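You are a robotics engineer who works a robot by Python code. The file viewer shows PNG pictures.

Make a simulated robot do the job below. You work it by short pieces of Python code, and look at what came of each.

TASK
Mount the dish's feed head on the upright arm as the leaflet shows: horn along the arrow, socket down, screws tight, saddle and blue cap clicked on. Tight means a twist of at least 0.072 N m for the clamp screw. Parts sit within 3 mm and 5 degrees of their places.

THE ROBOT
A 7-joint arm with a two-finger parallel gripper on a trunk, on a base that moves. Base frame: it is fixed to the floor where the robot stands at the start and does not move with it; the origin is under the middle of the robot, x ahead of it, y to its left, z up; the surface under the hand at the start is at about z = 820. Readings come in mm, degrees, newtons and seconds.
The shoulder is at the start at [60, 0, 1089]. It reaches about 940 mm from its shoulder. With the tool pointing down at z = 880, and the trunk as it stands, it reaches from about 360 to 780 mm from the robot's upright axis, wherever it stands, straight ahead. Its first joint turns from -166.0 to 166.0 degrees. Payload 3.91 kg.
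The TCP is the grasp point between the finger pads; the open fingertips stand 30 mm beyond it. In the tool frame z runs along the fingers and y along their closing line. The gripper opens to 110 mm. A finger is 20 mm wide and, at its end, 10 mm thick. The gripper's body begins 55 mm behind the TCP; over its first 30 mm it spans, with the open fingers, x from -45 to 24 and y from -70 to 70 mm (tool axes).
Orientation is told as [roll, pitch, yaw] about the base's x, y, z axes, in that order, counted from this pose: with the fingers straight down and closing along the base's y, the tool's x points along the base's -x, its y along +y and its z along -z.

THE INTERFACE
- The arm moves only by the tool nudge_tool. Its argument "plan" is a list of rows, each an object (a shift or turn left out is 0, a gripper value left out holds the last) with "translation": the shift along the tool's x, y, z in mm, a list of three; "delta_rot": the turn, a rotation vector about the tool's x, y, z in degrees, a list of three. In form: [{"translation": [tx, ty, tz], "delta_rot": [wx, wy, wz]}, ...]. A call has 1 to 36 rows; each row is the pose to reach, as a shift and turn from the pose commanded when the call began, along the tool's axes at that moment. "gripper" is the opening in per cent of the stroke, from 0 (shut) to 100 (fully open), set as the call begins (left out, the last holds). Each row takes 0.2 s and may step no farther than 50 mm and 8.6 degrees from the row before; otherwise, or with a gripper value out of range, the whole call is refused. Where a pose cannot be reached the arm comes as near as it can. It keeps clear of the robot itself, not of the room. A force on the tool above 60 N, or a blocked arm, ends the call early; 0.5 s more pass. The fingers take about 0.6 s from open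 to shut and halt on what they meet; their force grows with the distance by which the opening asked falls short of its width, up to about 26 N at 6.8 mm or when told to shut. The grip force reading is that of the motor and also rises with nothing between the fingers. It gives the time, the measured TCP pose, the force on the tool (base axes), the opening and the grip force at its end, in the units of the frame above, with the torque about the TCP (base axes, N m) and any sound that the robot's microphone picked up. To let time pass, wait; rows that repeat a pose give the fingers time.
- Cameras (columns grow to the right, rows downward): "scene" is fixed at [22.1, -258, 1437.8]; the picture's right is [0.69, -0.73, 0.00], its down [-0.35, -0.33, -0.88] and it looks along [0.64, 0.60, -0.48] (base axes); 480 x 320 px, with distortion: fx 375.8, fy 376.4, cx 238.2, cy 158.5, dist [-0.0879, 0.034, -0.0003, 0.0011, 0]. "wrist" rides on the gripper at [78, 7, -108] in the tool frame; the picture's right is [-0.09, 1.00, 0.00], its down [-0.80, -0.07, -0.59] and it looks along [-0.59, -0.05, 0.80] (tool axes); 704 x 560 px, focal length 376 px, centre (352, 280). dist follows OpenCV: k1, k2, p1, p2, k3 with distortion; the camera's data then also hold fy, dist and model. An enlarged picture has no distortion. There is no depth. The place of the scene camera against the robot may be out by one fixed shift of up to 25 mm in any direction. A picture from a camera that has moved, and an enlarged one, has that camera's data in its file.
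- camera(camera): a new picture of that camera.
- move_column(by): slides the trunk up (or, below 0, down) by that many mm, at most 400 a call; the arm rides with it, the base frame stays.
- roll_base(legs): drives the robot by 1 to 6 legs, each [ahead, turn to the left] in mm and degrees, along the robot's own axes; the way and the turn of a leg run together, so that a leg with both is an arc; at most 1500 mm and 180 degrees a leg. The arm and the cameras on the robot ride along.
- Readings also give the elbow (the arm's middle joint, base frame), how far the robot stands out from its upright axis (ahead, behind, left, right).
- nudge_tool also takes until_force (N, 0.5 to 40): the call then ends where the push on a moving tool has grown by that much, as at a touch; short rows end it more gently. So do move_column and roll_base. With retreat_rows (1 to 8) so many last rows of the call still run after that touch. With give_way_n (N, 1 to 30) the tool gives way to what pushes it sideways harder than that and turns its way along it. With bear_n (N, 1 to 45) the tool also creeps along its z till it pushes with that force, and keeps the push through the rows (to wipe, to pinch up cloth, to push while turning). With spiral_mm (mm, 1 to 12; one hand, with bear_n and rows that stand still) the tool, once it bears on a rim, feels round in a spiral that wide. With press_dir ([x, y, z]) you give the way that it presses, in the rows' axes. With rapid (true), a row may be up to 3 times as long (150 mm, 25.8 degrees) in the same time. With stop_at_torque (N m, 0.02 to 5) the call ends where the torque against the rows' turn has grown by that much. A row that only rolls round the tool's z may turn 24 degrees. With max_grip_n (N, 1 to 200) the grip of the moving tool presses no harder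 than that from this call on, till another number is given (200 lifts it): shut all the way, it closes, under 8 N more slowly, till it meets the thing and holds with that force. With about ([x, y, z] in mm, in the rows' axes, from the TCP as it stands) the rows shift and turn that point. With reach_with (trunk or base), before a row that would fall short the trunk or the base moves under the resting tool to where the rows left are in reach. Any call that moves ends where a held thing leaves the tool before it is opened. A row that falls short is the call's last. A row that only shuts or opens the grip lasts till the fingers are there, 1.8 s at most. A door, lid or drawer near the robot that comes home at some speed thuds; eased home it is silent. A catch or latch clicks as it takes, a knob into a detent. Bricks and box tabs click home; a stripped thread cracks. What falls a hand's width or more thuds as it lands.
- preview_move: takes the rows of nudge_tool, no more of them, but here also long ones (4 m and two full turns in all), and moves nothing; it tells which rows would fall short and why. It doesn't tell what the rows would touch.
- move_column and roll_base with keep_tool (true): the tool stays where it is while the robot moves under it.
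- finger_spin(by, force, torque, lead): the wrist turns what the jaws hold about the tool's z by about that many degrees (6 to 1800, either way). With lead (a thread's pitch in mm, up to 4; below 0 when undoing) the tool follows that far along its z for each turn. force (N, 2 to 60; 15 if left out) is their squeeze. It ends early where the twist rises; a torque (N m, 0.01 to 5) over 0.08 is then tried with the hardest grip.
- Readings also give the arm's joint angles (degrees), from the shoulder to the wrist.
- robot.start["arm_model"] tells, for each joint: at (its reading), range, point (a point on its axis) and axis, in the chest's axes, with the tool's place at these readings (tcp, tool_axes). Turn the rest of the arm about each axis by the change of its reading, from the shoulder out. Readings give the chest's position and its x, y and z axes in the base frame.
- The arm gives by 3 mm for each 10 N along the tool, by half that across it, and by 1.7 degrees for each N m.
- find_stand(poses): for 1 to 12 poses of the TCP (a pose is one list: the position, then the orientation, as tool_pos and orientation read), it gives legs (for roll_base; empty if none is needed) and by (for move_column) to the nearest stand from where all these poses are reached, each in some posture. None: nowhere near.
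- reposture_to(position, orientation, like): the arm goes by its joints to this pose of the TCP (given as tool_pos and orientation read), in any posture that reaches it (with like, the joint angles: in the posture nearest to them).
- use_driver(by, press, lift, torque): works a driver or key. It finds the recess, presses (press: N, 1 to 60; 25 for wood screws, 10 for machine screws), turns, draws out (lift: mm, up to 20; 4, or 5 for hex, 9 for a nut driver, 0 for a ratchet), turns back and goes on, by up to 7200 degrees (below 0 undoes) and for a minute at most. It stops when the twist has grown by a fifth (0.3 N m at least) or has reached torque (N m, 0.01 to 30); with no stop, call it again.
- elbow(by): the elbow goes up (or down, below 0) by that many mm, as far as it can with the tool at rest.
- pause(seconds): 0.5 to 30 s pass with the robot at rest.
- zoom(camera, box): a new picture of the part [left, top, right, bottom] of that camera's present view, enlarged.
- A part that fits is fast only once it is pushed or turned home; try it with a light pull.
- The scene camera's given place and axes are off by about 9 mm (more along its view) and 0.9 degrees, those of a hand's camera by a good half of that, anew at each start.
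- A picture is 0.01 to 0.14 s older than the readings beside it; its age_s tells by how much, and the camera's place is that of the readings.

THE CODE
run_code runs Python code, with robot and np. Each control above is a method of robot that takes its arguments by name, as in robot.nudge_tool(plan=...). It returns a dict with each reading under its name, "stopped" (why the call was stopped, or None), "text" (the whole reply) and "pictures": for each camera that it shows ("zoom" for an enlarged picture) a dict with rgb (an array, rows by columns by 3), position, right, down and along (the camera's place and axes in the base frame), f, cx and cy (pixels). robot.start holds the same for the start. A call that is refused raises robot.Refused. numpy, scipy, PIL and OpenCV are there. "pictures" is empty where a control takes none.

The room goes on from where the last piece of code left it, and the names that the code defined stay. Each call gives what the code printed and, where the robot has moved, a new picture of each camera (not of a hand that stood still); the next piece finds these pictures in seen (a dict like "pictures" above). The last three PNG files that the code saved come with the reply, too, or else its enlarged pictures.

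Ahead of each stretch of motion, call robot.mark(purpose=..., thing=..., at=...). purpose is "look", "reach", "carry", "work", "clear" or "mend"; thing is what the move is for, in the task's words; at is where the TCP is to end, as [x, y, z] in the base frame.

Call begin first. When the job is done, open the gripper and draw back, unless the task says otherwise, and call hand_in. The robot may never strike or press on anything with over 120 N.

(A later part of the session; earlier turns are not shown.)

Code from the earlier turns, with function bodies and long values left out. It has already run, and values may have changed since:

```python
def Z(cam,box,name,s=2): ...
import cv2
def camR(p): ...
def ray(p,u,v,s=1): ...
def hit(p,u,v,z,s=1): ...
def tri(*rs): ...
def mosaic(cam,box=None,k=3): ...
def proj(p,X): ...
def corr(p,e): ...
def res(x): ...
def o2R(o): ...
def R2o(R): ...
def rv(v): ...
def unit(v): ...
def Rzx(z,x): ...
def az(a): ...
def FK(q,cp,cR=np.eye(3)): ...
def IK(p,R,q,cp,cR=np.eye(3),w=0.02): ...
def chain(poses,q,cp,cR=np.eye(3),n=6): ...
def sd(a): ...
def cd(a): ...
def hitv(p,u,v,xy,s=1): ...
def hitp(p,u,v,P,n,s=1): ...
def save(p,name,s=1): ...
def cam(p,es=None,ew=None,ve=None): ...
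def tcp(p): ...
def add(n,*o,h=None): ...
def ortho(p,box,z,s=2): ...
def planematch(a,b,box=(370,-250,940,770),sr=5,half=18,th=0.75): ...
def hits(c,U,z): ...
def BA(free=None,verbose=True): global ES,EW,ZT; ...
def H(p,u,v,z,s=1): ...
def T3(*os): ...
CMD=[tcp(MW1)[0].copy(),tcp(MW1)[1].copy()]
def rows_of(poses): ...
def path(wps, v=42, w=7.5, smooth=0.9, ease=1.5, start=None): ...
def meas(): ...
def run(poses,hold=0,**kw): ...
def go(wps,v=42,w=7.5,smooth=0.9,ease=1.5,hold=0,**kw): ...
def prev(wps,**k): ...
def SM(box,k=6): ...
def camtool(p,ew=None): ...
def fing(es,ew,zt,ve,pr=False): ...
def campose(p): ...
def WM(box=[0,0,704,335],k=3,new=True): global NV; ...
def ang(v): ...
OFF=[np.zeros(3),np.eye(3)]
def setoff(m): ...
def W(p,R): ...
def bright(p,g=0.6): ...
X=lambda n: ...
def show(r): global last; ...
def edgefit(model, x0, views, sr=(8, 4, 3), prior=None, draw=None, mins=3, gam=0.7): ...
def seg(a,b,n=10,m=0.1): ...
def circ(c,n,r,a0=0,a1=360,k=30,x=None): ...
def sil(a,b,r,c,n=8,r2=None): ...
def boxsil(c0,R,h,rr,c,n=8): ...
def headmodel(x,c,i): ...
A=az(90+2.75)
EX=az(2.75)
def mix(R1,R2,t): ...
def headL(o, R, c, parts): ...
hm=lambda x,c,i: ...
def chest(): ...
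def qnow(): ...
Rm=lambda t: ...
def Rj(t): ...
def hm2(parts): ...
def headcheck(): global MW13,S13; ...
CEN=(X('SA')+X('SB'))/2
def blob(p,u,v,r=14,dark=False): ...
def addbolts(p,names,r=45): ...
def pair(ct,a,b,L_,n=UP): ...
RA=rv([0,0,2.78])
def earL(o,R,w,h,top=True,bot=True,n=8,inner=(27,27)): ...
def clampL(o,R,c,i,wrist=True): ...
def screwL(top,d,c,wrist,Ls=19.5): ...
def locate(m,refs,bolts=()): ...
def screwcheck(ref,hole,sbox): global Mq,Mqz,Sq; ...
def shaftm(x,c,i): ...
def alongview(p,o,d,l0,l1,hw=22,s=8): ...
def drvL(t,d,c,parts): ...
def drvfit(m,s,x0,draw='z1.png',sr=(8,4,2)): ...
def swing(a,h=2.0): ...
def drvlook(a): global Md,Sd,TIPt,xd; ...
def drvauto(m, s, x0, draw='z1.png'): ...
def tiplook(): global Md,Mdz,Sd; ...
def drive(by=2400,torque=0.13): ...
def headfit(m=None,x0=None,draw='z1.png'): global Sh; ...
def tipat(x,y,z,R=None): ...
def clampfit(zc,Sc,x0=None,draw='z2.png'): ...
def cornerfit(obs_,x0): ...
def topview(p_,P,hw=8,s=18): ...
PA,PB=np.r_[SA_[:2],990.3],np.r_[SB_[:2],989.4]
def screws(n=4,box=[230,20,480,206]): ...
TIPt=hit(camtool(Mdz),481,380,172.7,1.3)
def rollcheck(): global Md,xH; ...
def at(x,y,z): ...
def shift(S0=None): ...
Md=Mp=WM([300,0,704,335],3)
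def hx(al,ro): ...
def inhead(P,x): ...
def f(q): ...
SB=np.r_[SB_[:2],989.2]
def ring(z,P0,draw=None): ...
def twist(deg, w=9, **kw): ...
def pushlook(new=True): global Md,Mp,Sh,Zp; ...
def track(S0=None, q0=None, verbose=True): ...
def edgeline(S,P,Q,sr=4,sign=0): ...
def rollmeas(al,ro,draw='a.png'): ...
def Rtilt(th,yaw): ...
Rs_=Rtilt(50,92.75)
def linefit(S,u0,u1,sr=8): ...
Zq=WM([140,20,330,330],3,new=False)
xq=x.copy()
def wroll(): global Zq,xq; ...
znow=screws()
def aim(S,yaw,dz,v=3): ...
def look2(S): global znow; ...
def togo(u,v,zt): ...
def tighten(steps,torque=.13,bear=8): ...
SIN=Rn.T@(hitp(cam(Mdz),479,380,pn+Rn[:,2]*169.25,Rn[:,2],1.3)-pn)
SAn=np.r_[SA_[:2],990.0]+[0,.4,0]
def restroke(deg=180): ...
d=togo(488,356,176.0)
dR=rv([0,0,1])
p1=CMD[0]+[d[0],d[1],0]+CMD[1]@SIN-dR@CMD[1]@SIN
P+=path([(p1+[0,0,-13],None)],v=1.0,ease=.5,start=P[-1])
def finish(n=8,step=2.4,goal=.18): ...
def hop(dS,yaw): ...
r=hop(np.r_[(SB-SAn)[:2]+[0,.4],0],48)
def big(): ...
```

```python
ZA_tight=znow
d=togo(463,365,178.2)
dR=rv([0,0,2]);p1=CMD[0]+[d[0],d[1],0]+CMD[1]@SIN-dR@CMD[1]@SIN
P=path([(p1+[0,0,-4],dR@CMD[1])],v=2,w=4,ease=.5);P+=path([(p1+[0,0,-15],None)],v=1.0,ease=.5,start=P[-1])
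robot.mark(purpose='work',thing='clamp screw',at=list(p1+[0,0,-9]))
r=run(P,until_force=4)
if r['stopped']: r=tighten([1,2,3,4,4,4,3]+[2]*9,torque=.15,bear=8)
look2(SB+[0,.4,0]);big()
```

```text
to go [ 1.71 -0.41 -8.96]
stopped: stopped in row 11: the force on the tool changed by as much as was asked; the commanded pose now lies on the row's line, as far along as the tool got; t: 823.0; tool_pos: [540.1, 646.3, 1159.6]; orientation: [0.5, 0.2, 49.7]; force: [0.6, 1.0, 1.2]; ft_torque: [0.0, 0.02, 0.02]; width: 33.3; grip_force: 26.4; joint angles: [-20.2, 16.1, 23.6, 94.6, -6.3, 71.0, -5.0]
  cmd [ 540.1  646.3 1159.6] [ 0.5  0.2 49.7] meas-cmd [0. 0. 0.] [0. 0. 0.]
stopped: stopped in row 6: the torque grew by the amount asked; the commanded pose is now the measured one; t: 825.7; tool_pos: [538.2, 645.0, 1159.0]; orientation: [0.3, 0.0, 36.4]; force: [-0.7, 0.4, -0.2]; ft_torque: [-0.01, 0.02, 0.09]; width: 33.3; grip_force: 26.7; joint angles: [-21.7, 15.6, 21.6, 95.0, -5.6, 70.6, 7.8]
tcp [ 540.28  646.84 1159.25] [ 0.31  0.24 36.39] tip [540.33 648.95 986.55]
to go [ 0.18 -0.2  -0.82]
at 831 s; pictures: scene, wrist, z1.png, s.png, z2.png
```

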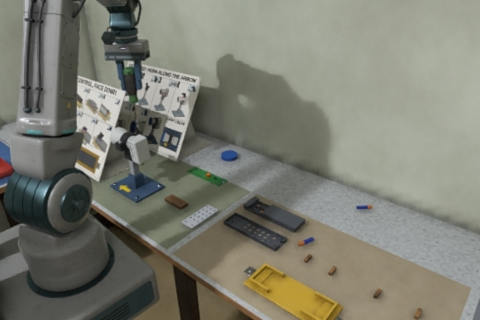

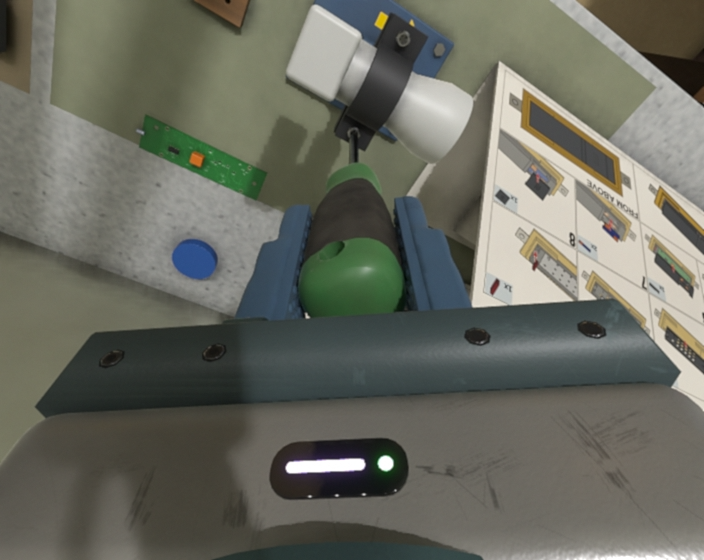

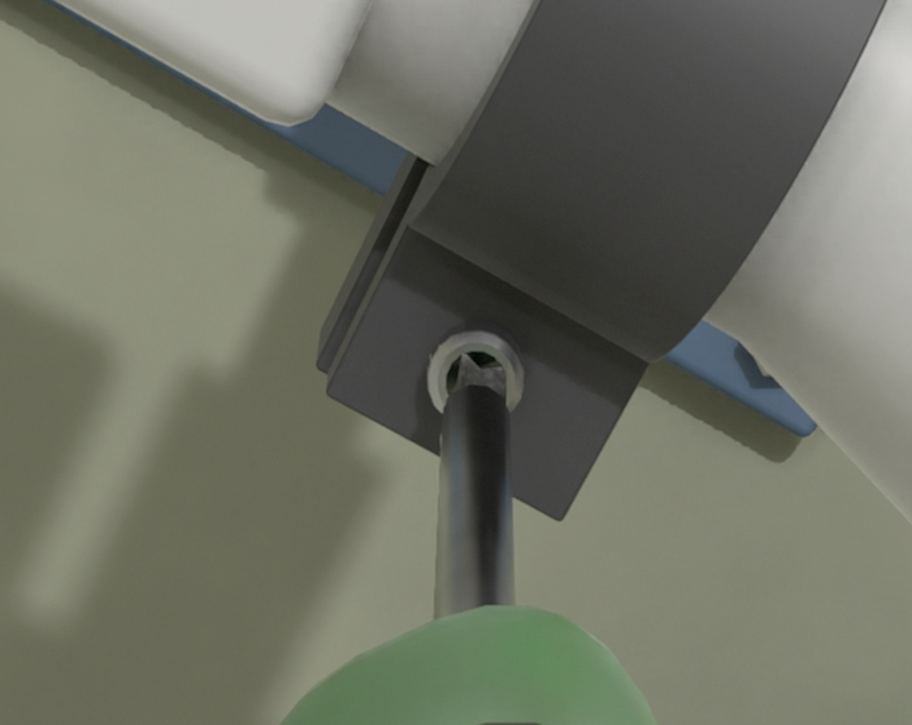

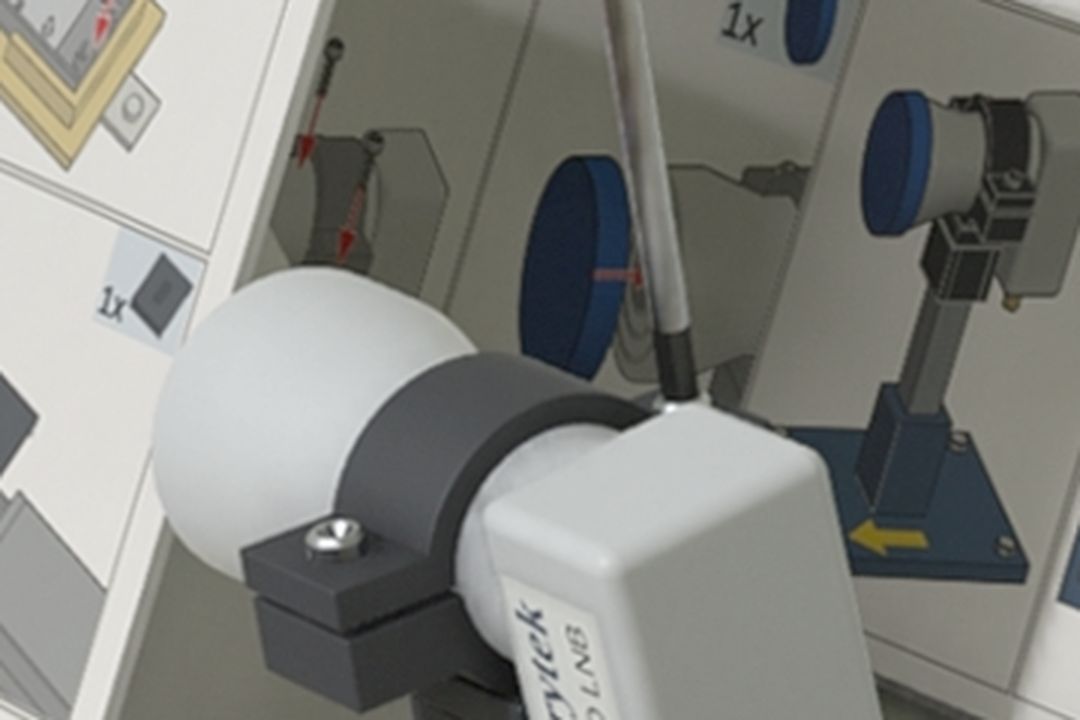

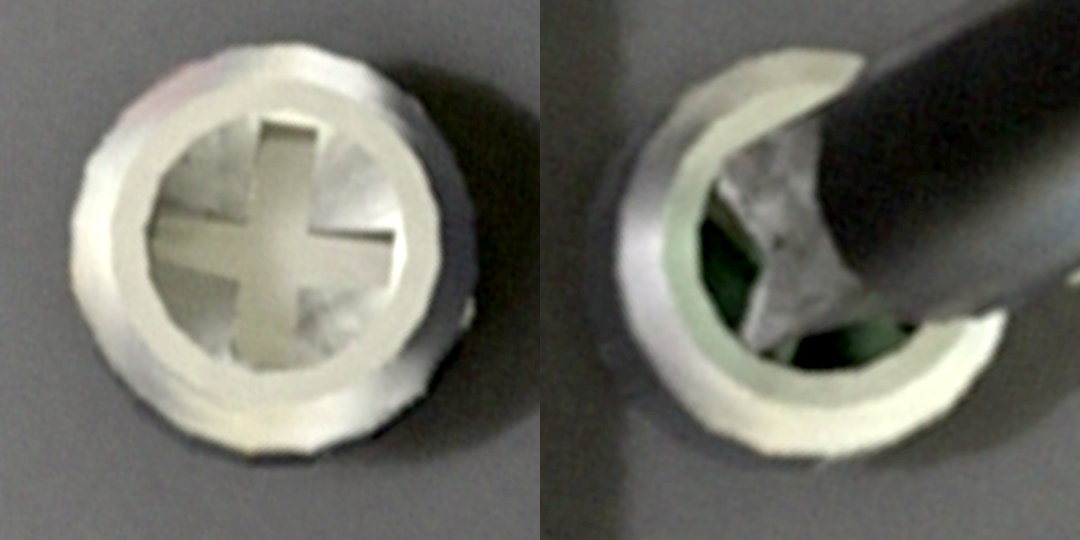

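```python
r=finish(6,step=3,goal=.16)
```

```text
834.3 yaw 33.9 z 1159.0 Fz 5.6 Tz 0.21 w 33.3 None None
stopped: None; t: 834.3; tool_pos: [537.9, 645.4, 1159.0]; orientation: [0.2, 0.0, 33.9]; force: [-0.4, -0.1, 5.6]; ft_torque: [-0.11, -0.01, 0.21]; width: 33.3; grip_force: 26.1; joint angles: [-22.2, 15.6, 21.2, 95.0, -5.7, 70.5, 10.4]
at 834 s; pictures: scene, wrist
```

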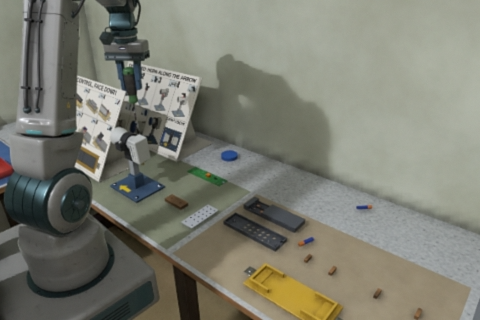

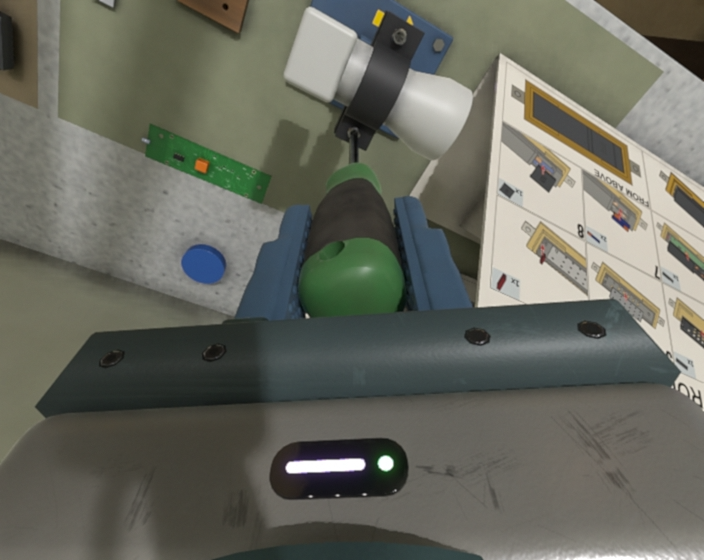

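```python
p0,Rc=meas();CMD[0],CMD[1]=p0-[0,0,2],Rc
robot.mark(purpose='clear',thing='clamp screw',at=list(p0+[0,0,30]))
Rb=rv([0,0,3])@Rc
P=path([(p0+[0,0,6],Rb)],v=4,w=2,ease=.5);P+=path([(p0+[4,-4,30],rv([0,0,22])@Rc)],v=10,ease=1,start=P[-1])
r=run(P,hold=2);look2(SB);big();ZB_tight=znow
rollmeas(-.5,-2.5,draw=None);x=headfit(Md,draw=None)
```

```text
stopped: None; t: 836.5; tool_pos: [540.6, 642.3, 1187.6]; orientation: [0.5, 0.0, 55.2]; force: [-0.4, 0.7, -1.0]; mean force: [0.09, 0.08, -0.78]; ft_torque: [-0.01, 0.0, -0.03]; width: 33.3; grip_force: 26.0; joint angles: [-19.0, 15.0, 24.2, 91.4, -5.7, 75.0, -11.6]
  cmd [ 541.9  641.4 1189. ] [ 0.2  0.  55.9] meas-cmd [-1.3  0.9 -1.4] [ 0.17  0.25 -0.7 ]
tcp [ 543.4   642.35 1187.86] [ 0.55  0.   55.22] tip [ 542.58  645.37 1015.18]
to go [ -2.29   3.21 -29.43]
label rear edge roll -4.75 res 0.05
box left roll -4.49 res 0.05
box right roll -4.49 res 0.05
post left roll -0.23 res 0.00
post right roll -0.32 res 0.05
post mid roll 0.04 res 0.15
fit [506.88 644.46 978.97   0.1   -4.28   0.28] median px 0.4 n [64, 73]
head offset (across, along, up) [ 0.02 -1.31 -0.05] pitch, roll, yaw [-0.1  -4.28  0.28]
at 837 s; pictures: scene, wrist, z1.png, s.png, z2.png
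```

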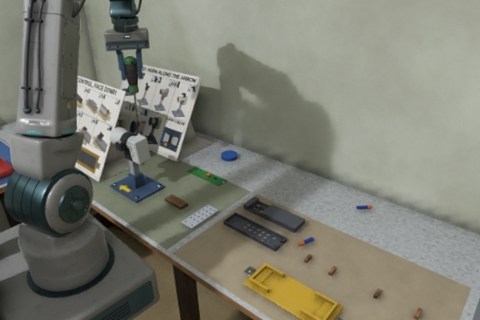

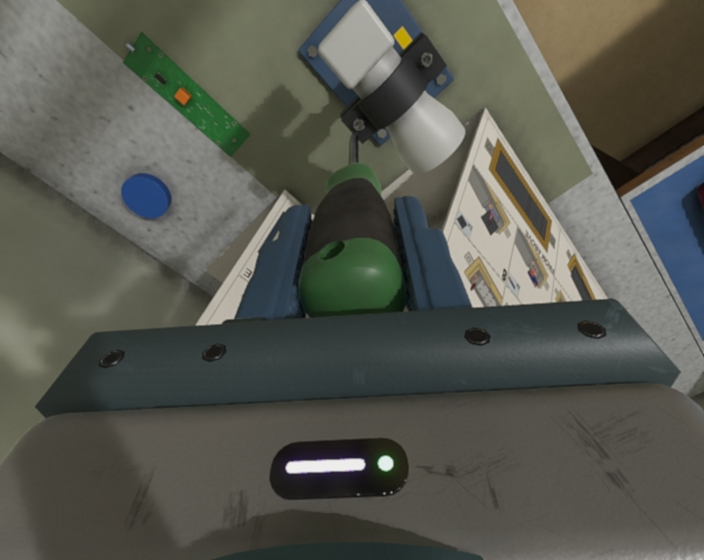

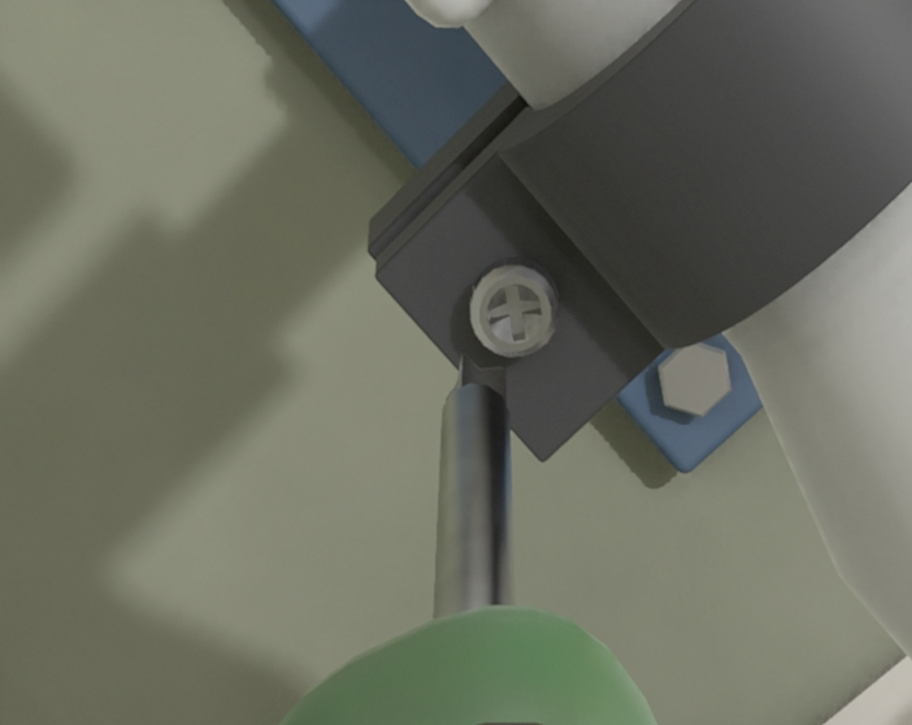

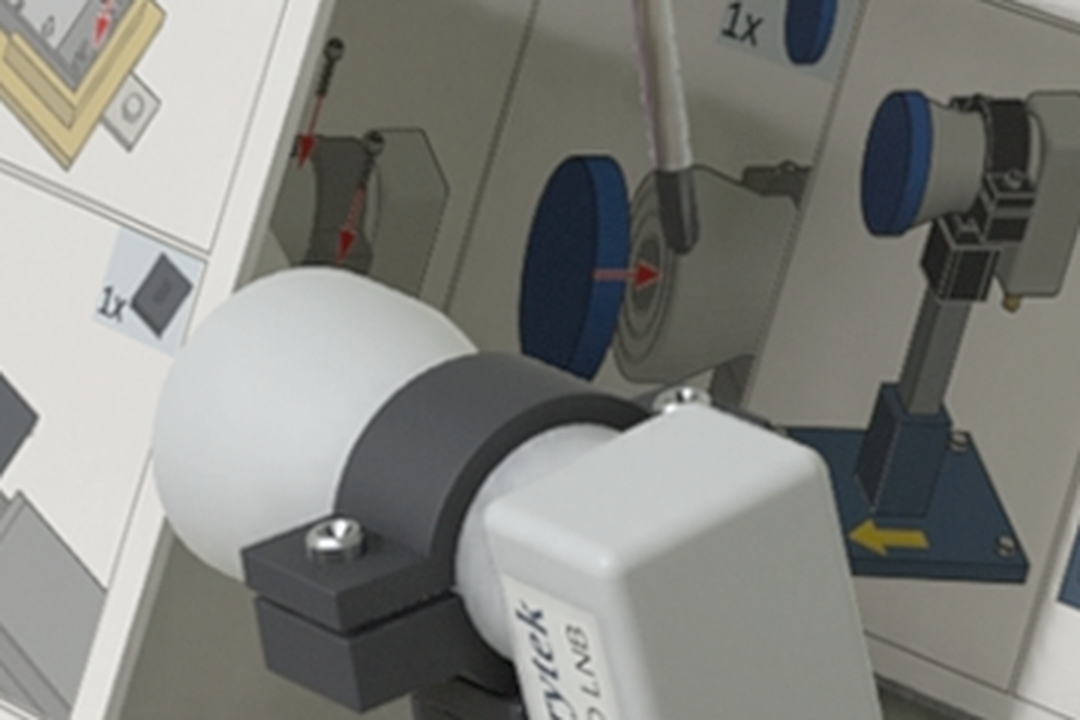

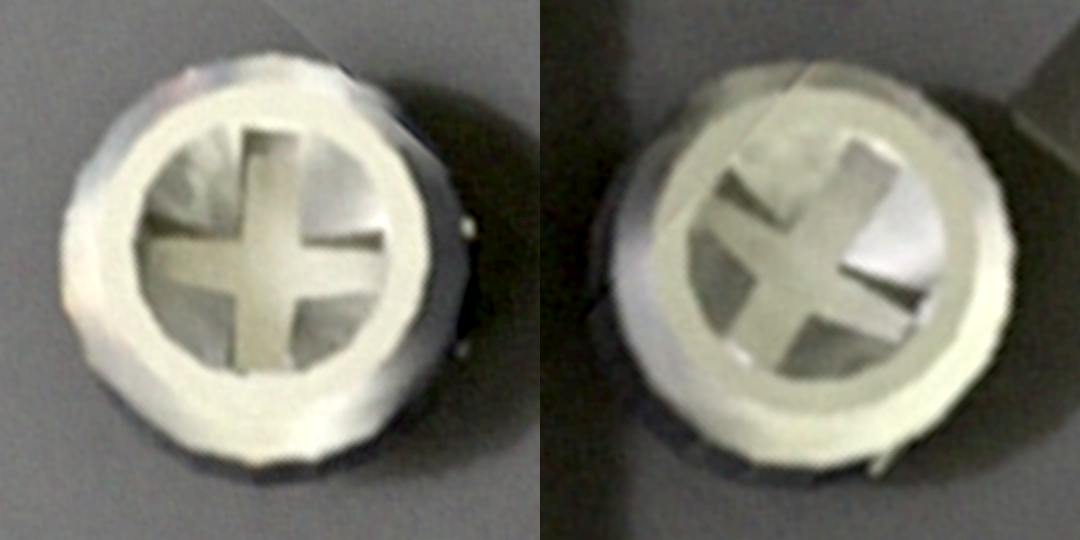

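```python
wps=[W(at(62,-30,1190),Rtilt(5,66)),W(at(70,-62,1080),Rtilt(25,80)),W(at(66,-67,972),Rtilt(48,92)),W(at(60,-66,958),Rs_)]
P=path(wps,v=36,smooth=.6);print(len(P),robot.preview_move(plan=rows_of(P))['text'])
tips=np.array([RA.T@(p+OFF[0]+R@TIPt-CEN)+[0,0,CEN[2]] for p,R in P]);print(tips)
q=chain([('',p,R) for p,R in wps],qnow(),chest()[0] if isinstance(chest(),tuple) else chest())
```

```text
11 every row is in reach
[[  42.89   -5.84 1014.65]
 [  55.5    -9.29 1013.47]
 [  63.91   -7.33  998.84]
 [  67.42   -0.6   973.58]
 [  69.17    6.71  948.02]
 [  69.93   15.5   924.62]
 [  69.99   28.01  904.33]
 [  69.19   41.48  886.31]
 [  67.03   53.9   869.66]
 [  61.97   64.11  854.29]
 [  59.3    67.57  848.54]]
 [-13.  14.  25.  91.  -2.  73. -29.] err 0.0 0.0 elbow [ 291.  390. 1448.]
 [  4.  17.  29. 111.  21.  47. -70.] err 0.0 0.0 elbow [ 312.  355. 1442.]
 [  28.   40.   49.  122.   43.   27. -119.] err 0.0 0.0 elbow [ 416.  247. 1363.]
 [  30.   44.   51.  124.   44.   25. -123.] err 0.0 0.0 elbow [ 427.  230. 1345.]
at 837 s; pictures: scene, wrist
```

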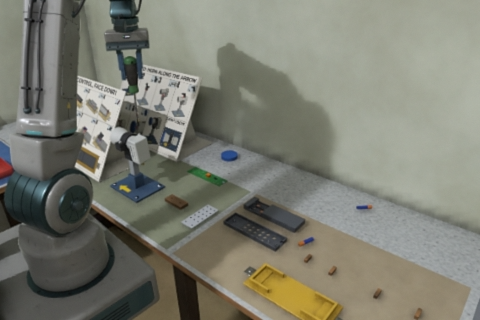

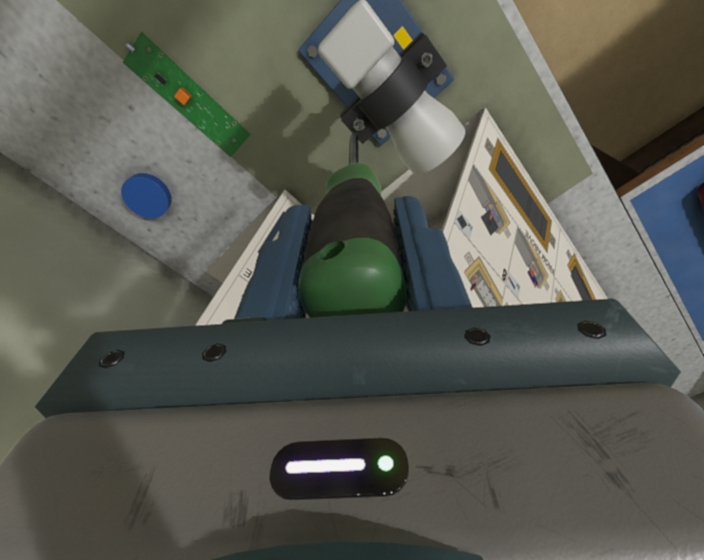

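```python
robot.mark(purpose='mend',thing='feed head',at=list(wps[-1][0]))
r=go(wps,v=25,smooth=.6,hold=2)
def wroll(box=[390,100,580,320]):
    global xq,Zq
    Zq=WM(box,3,new=True);c=cam(Zq);best=None
    g=cv2.GaussianBlur(bright(Zq,.7).astype(np.float32),(0,0),2.0);G=np.minimum(np.sqrt((cv2.Sobel(g,-1,1,0)**2+cv2.Sobel(g,-1,0,1)**2).sum(2)),60)
    for ro in np.arange(-5,5.1,1):
        L0=np.concatenate(hm2(['bs'])(hx(-1,ro),c,0))
        for ac in np.arange(-5,5.1,.5):
            for dz in (-3,-2,-1,0,1,2,3):
                o=ac*EX+[0,0,dz];U=proj(c,L0+o).astype(np.float32);sc=cv2.remap(G,U[:,:1],U[:,1:],cv2.INTER_LINEAR).mean()
                if best is None or sc>best[0]: best=(sc,hx(-1,ro)+np.r_[o,0,0,0])
    xq=edgefit(hm2(['bs']),best[1],[Zq],sr=(5,3,2),prior=[3,1,3,.5,2,.5],draw='z1.png');print('head',RA.T@(xq[:3]-CEN-[0,0,1]),'pitch roll yaw',RA.T@xq[3:])
    S=SM([105,120,160,180]);save(bright(S,.7),'a.png',3)
wroll();p,R=tcp(Zq);print('finger corner',[inhead(p+R@[a,27.1,b],xq) for a,b in((10,28),(-10,28),(0,3))])
```

```text
stopped: None; t: 839.6; tool_pos: [564.7, 584.3, 958.9]; orientation: [0.0, -50.2, 91.7]; force: [0.1, -0.8, -1.4]; mean force: [0.2, 0.42, -1.07]; ft_torque: [-0.03, 0.02, -0.01]; width: 33.3; grip_force: 25.4; joint angles: [29.6, 44.2, 50.8, 124.2, 46.9, 23.5, -126.0]
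  cmd [567.12 583.08 960.19] [ -0.   -50.    92.75] meas-cmd [-2.42  1.22 -1.29] [ 0.2   0.01 -1.05]
fit [505.49 646.51 980.3    0.42  -4.64  -0.04] median px 0.26 n [30]
head [-1.26  0.81  1.28] pitch roll yaw [ 0.2  -4.66 -0.04]
finger corner [array([ 26.72, -49.13, -49.15]), array([ 28.2 , -36.27, -33.91]), array([ 28.48, -61.84, -25.47])]
at 840 s; pictures: scene, wrist, z1.png, a.png
```

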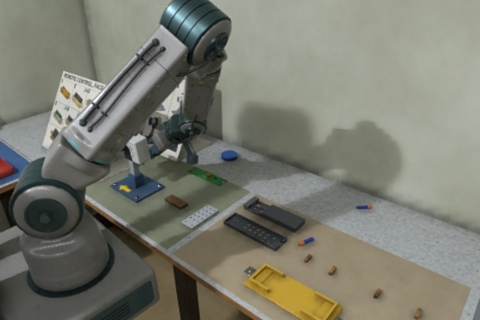

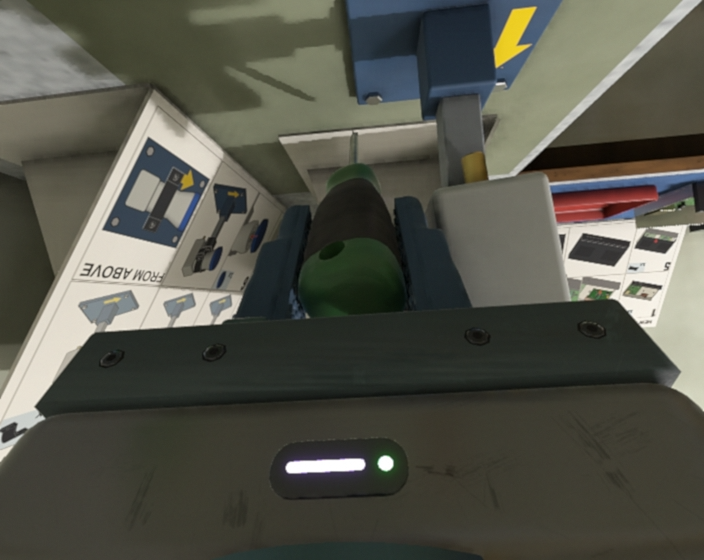

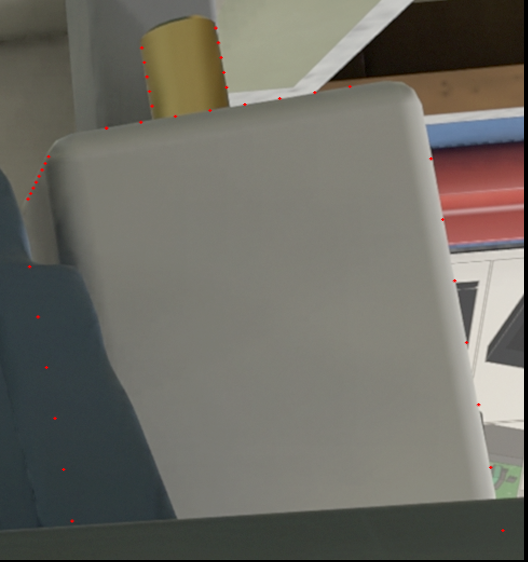

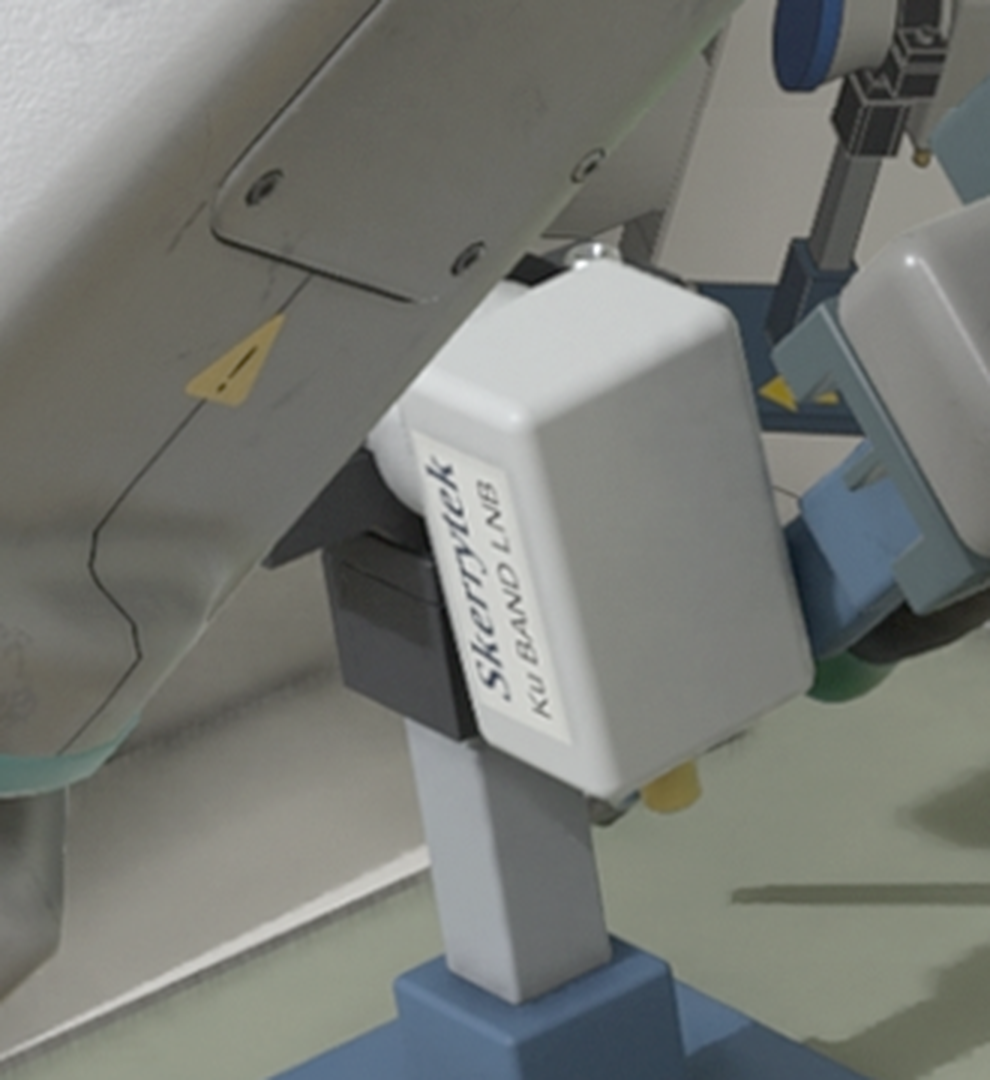

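```python
def rollq(al=-1.2):
    S=SM([118,125,155,172]);c=cam(S);g=cv2.GaussianBlur(bright(S,.7).astype(np.float32).mean(2),(0,0),1.);gx=cv2.Sobel(g,-1,1,0);best=None
    E=[([-22.6,-52,12],[-22.6,-52,-35],-1),([-21.6,-25,2],[-21.6,-25,-43],1)]
    for ro in np.arange(-7,7.1,.25):
        x=hx(al,ro);sc=0
        for P,Q,sg in E:
            U=proj(c,(rv(x[3:])@RA@np.linspace(P,Q,30).T).T+x[:3]).astype(np.float32);sc+=np.clip(sg*cv2.remap(gx,U[:,:1],U[:,1:],cv2.INTER_LINEAR),-60,60).mean()
        if best is None or sc>best[0]: best=(sc,ro)
    x=hx(al,best[1]);Wd=lambda p:rv(x[3:])@RA@np.array(p,float)+x[:3];v=[edgeline(S,Wd(P),Wd(Q),sign=sg)[:2] for P,Q,sg in E];print('roll',best[1],np.round(v,2).tolist());save(bright(S,.7),'a.png',3);return np.mean([a for a,e in v])
Pp=CMD[0].copy()-1.5*A
P=path([(Pp-4*EX,None)],v=2,ease=.5);P+=path([(Pp-12*EX-[0,0,1],None)],v=1,ease=.5,start=P[-1])
r=run(P,hold=3,until_force=11);rollq()
```

```text
stopped: None; t: 842.8; tool_pos: [559.2, 582.4, 957.7]; orientation: [-0.4, -49.9, 92.5]; force: [7.2, -2.0, -0.6]; mean force: [7.84, -1.88, -0.06]; ft_torque: [-0.12, -0.13, -0.04]; width: 33.5; grip_force: 25.8; joint angles: [30.8, 44.0, 51.9, 125.7, 47.1, 22.5, -126.9]
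  cmd [555.21 581.01 959.19] [ -0.   -50.    92.75] meas-cmd [ 3.99  1.39 -1.49] [-0.09 -0.26 -0.56]
roll -2.75 [[-3.0, 0.05], [-2.96, 0.1]]
at 843 s; pictures: scene, wrist, a.png
```

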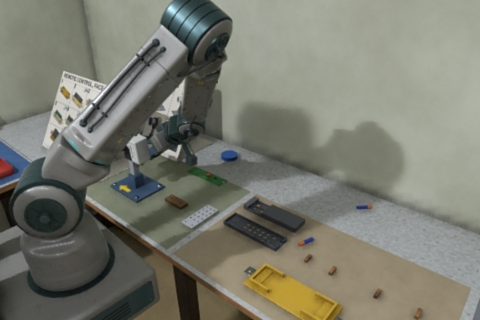

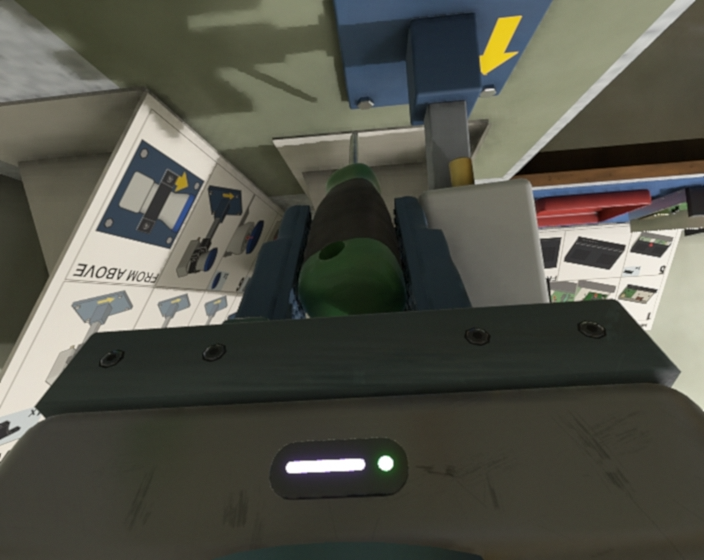

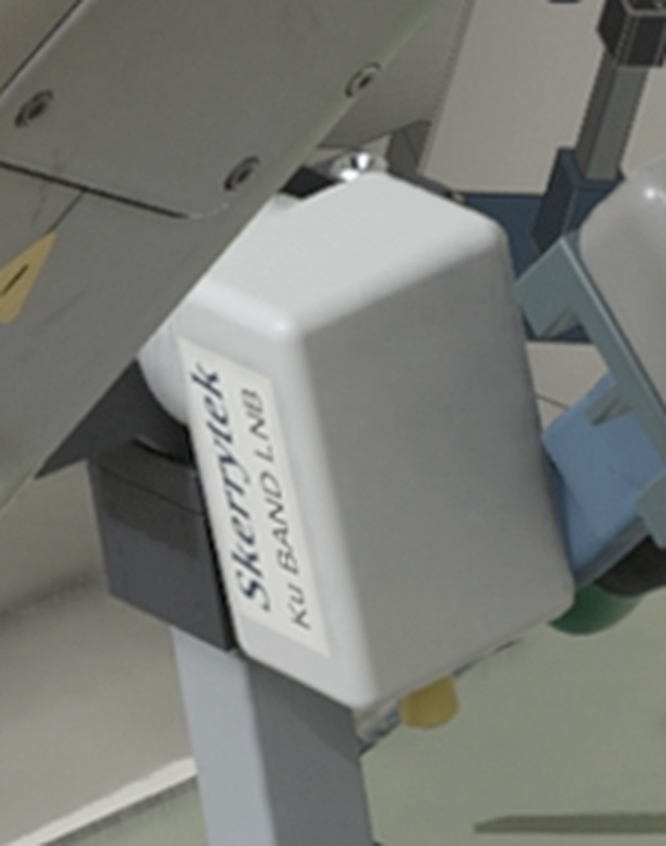

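```python
r=go([(Pp-14.6*EX-[0,0,2],None)],v=.7,hold=3,until_force=6);rollq()
```

```text
stopped: None; t: 844.8; tool_pos: [558.6, 582.0, 956.9]; orientation: [-0.6, -49.9, 92.3]; force: [10.8, -1.4, 0.1]; mean force: [10.86, -0.01, -0.24]; ft_torque: [-0.17, -0.15, -0.17]; width: 33.5; grip_force: 25.8; joint angles: [31.3, 44.1, 52.4, 126.3, 47.4, 21.8, -127.2]
  cmd [552.61 580.89 958.19] [ -0.   -50.    92.75] meas-cmd [ 5.99  1.11 -1.29] [-0.08 -0.39 -0.91]
roll -0.75 [[-1.88, 0.05], [-2.15, 0.1]]
at 845 s; pictures: scene, wrist, a.png
```

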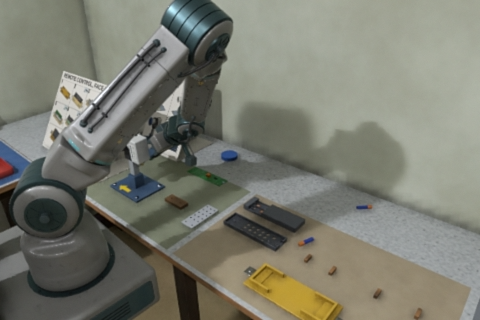

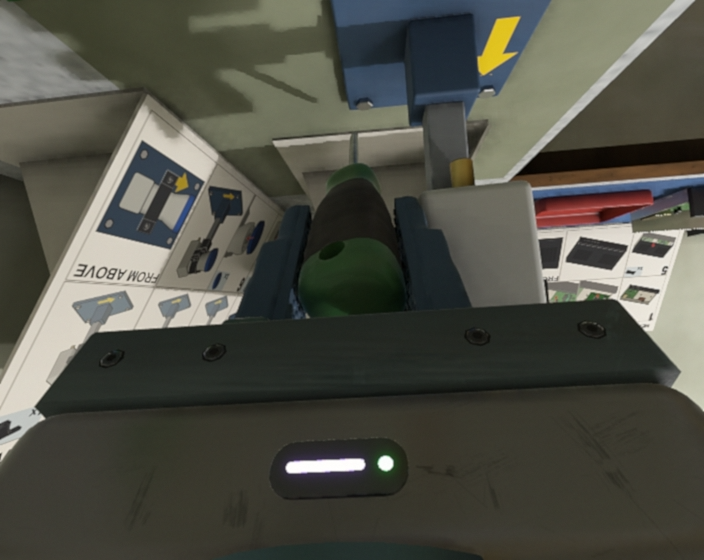

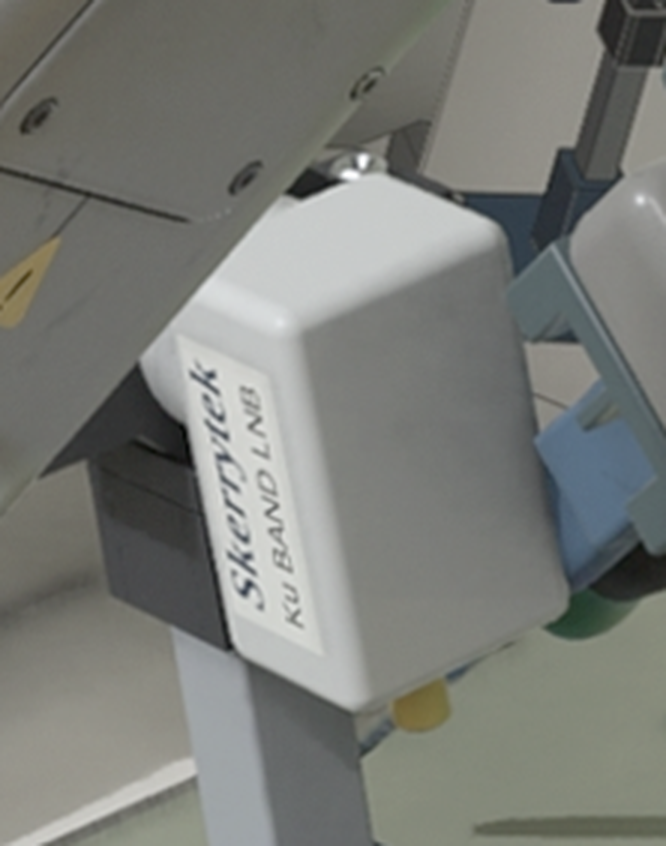

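```python
r=go([(Pp-15.4*EX-[0,0,2.4],None)],v=.08,hold=2,until_force=4);rollq()
```

```text
stopped: None; t: 848.0; tool_pos: [555.6, 580.5, 956.0]; orientation: [-0.2, -50.0, 92.3]; force: [6.3, -1.9, -2.7]; mean force: [7.25, -0.7, -3.18]; ft_torque: [-0.06, -0.03, -0.1]; width: 33.5; grip_force: 25.9; joint angles: [31.2, 44.2, 52.2, 126.3, 47.2, 22.1, -127.1]
  cmd [551.81 580.85 957.79] [ -0.   -50.    92.75] meas-cmd [ 3.79 -0.35 -1.79] [ 0.01 -0.13 -0.6 ]
roll 3.75 [[1.49, 0.05], [1.46, 0.05]]
at 848 s; pictures: scene, wrist, a.png
```

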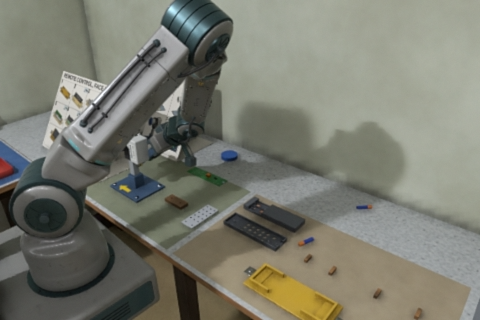

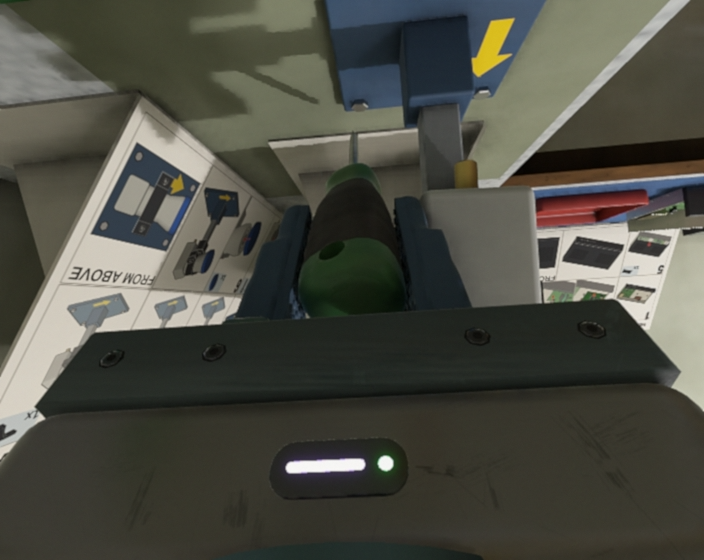

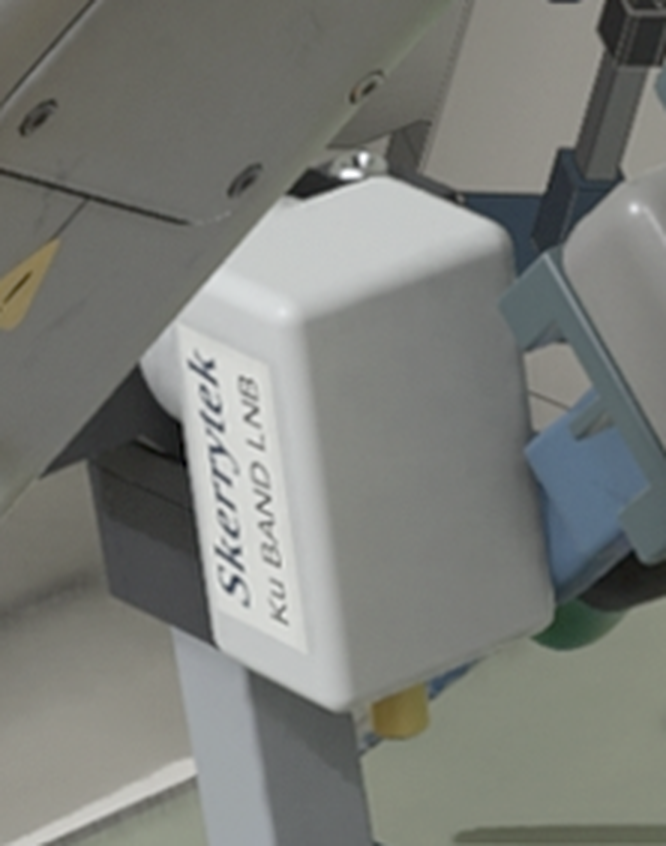

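```python
Rb=o2R([0,0,68])
wps=[W(at(64,-68,966),Rs_),W(at(69,-62,1080),Rtilt(25,80)),W(at(58,-32,1195),Rtilt(5,70)),W(at(5,-4,1193),Rb)]
P=path([(CMD[0]+12*EX,None)],v=10,ease=.5);P=P+path(wps,v=34,smooth=.6,start=P[-1])
robot.mark(purpose='reach',thing='clamp screw',at=list(wps[-1][0]))
r=run(P,hold=2);look2(SAn);big()
rollmeas(-.5,1,draw=None);x=headfit(Md,draw=None)
```

```text
stopped: None; t: 851.6; tool_pos: [510.8, 642.8, 1193.6]; orientation: [0.4, 0.0, 67.4]; force: [0.0, 0.5, -1.3]; mean force: [-0.41, 0.01, -0.56]; ft_torque: [-0.01, -0.02, -0.03]; width: 33.7; grip_force: 26.5; joint angles: [-18.6, 11.5, 26.6, 94.9, -4.9, 75.0, -21.7]
  cmd [ 509.21  642.37 1195.19] [ 0.  0. 68.] meas-cmd [ 1.59  0.43 -1.59] [ 0.15  0.37 -0.6 ]
tcp [ 513.19  643.8  1194.65] [ 0.43  0.05 67.39] tip [ 512.03  646.3  1021.96]
to go [-37.7   -0.64 -35.41]
label rear edge roll 1.85 res 0.05
box left roll 1.73 res 0.08
box right roll 2.10 res 0.10
post left roll -0.25 res 0.05
post right roll -0.38 res 0.08
post mid roll 0.20 res 0.10
fit [506.96 644.46 979.05  -0.22   2.08  -0.12] median px 0.34 n [65, 69]
head offset (across, along, up) [ 0.11 -1.31  0.03] pitch, roll, yaw [-0.12  2.09 -0.12]
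at 852 s; pictures: scene, wrist, z1.png, s.png, z2.png
```

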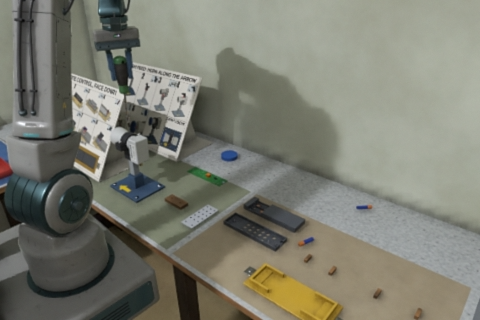

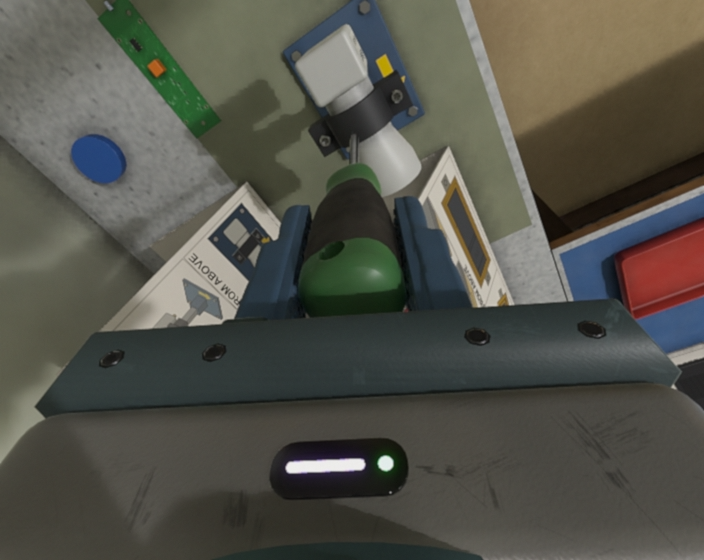

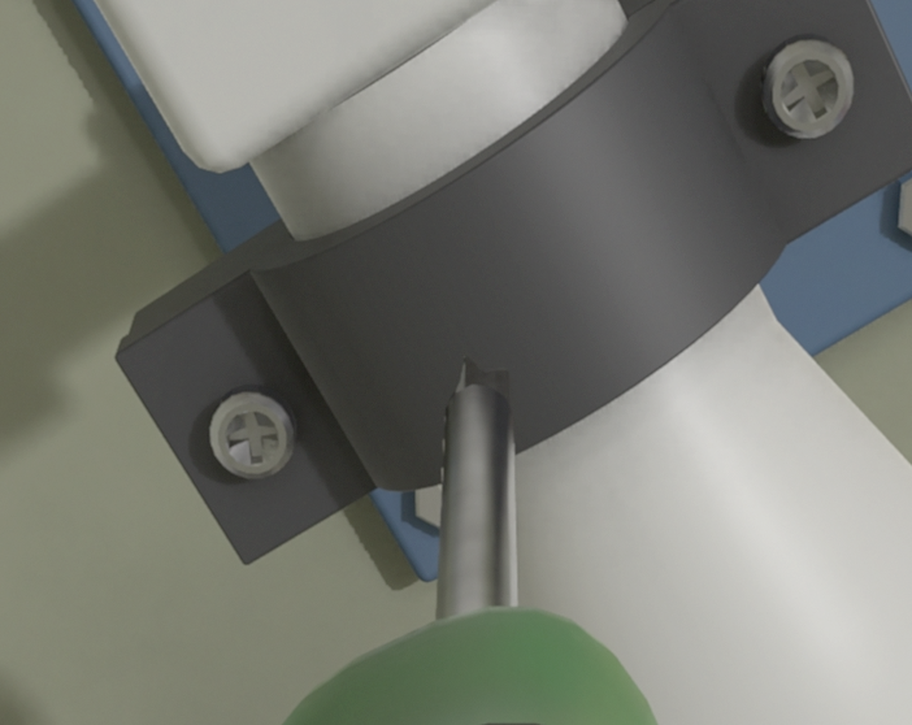

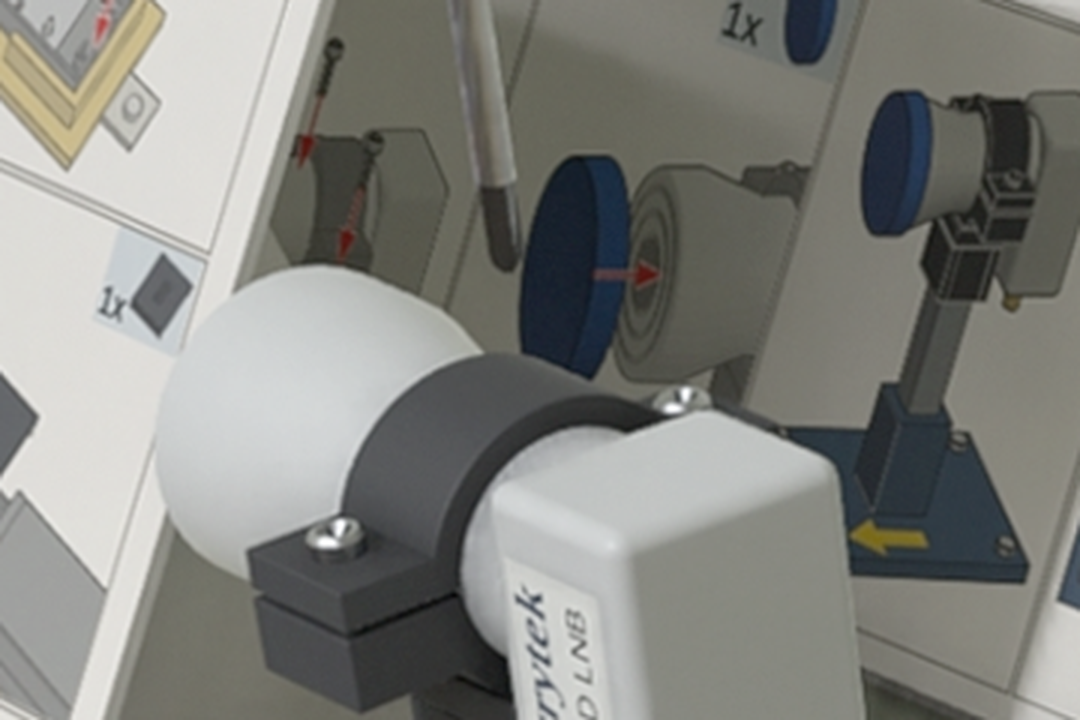

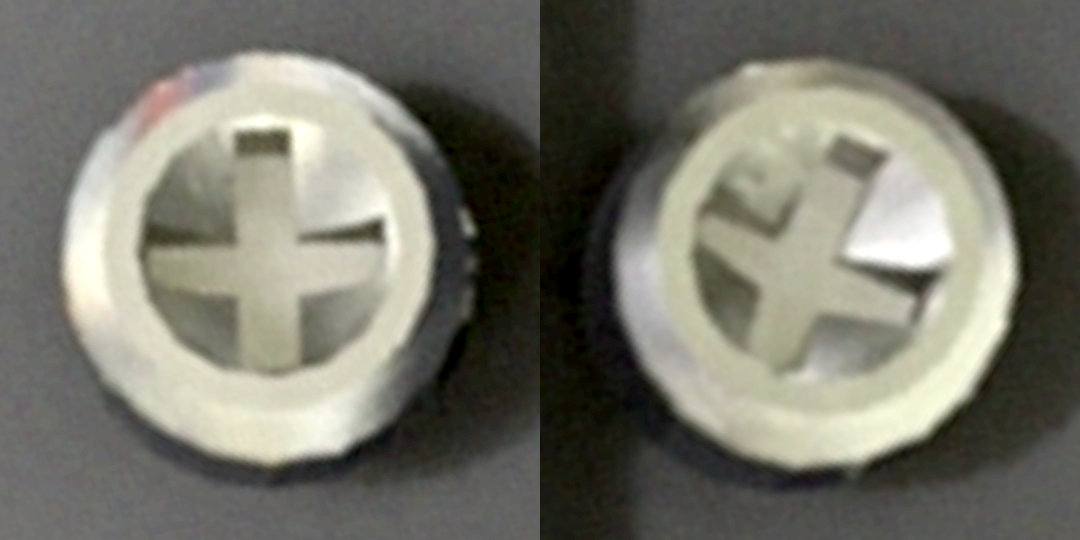

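```python
z_a=znow
r=show(robot.pause(seconds=10))
znow=screws()
save(np.concatenate([np.concatenate([topview(z,PA-[0,0,.8],6,40),topview(z,PB,6,40)],1) for z in (z_a,znow)]),'z2.png')
```

```text
stopped: None; t: 861.6; tool_pos: [511.6, 644.4, 1194.5]; orientation: [0.4, 0.0, 67.4]; force: [0.1, 1.0, -0.6]; mean force: [-0.04, -0.03, -0.83]; ft_torque: [-0.01, 0.01, 0.0]; width: 33.7; grip_force: 25.5; joint angles: [-18.6, 11.5, 26.6, 94.8, -4.9, 75.1, -21.7]
at 862 s; pictures: scene, wrist, z2.png
```

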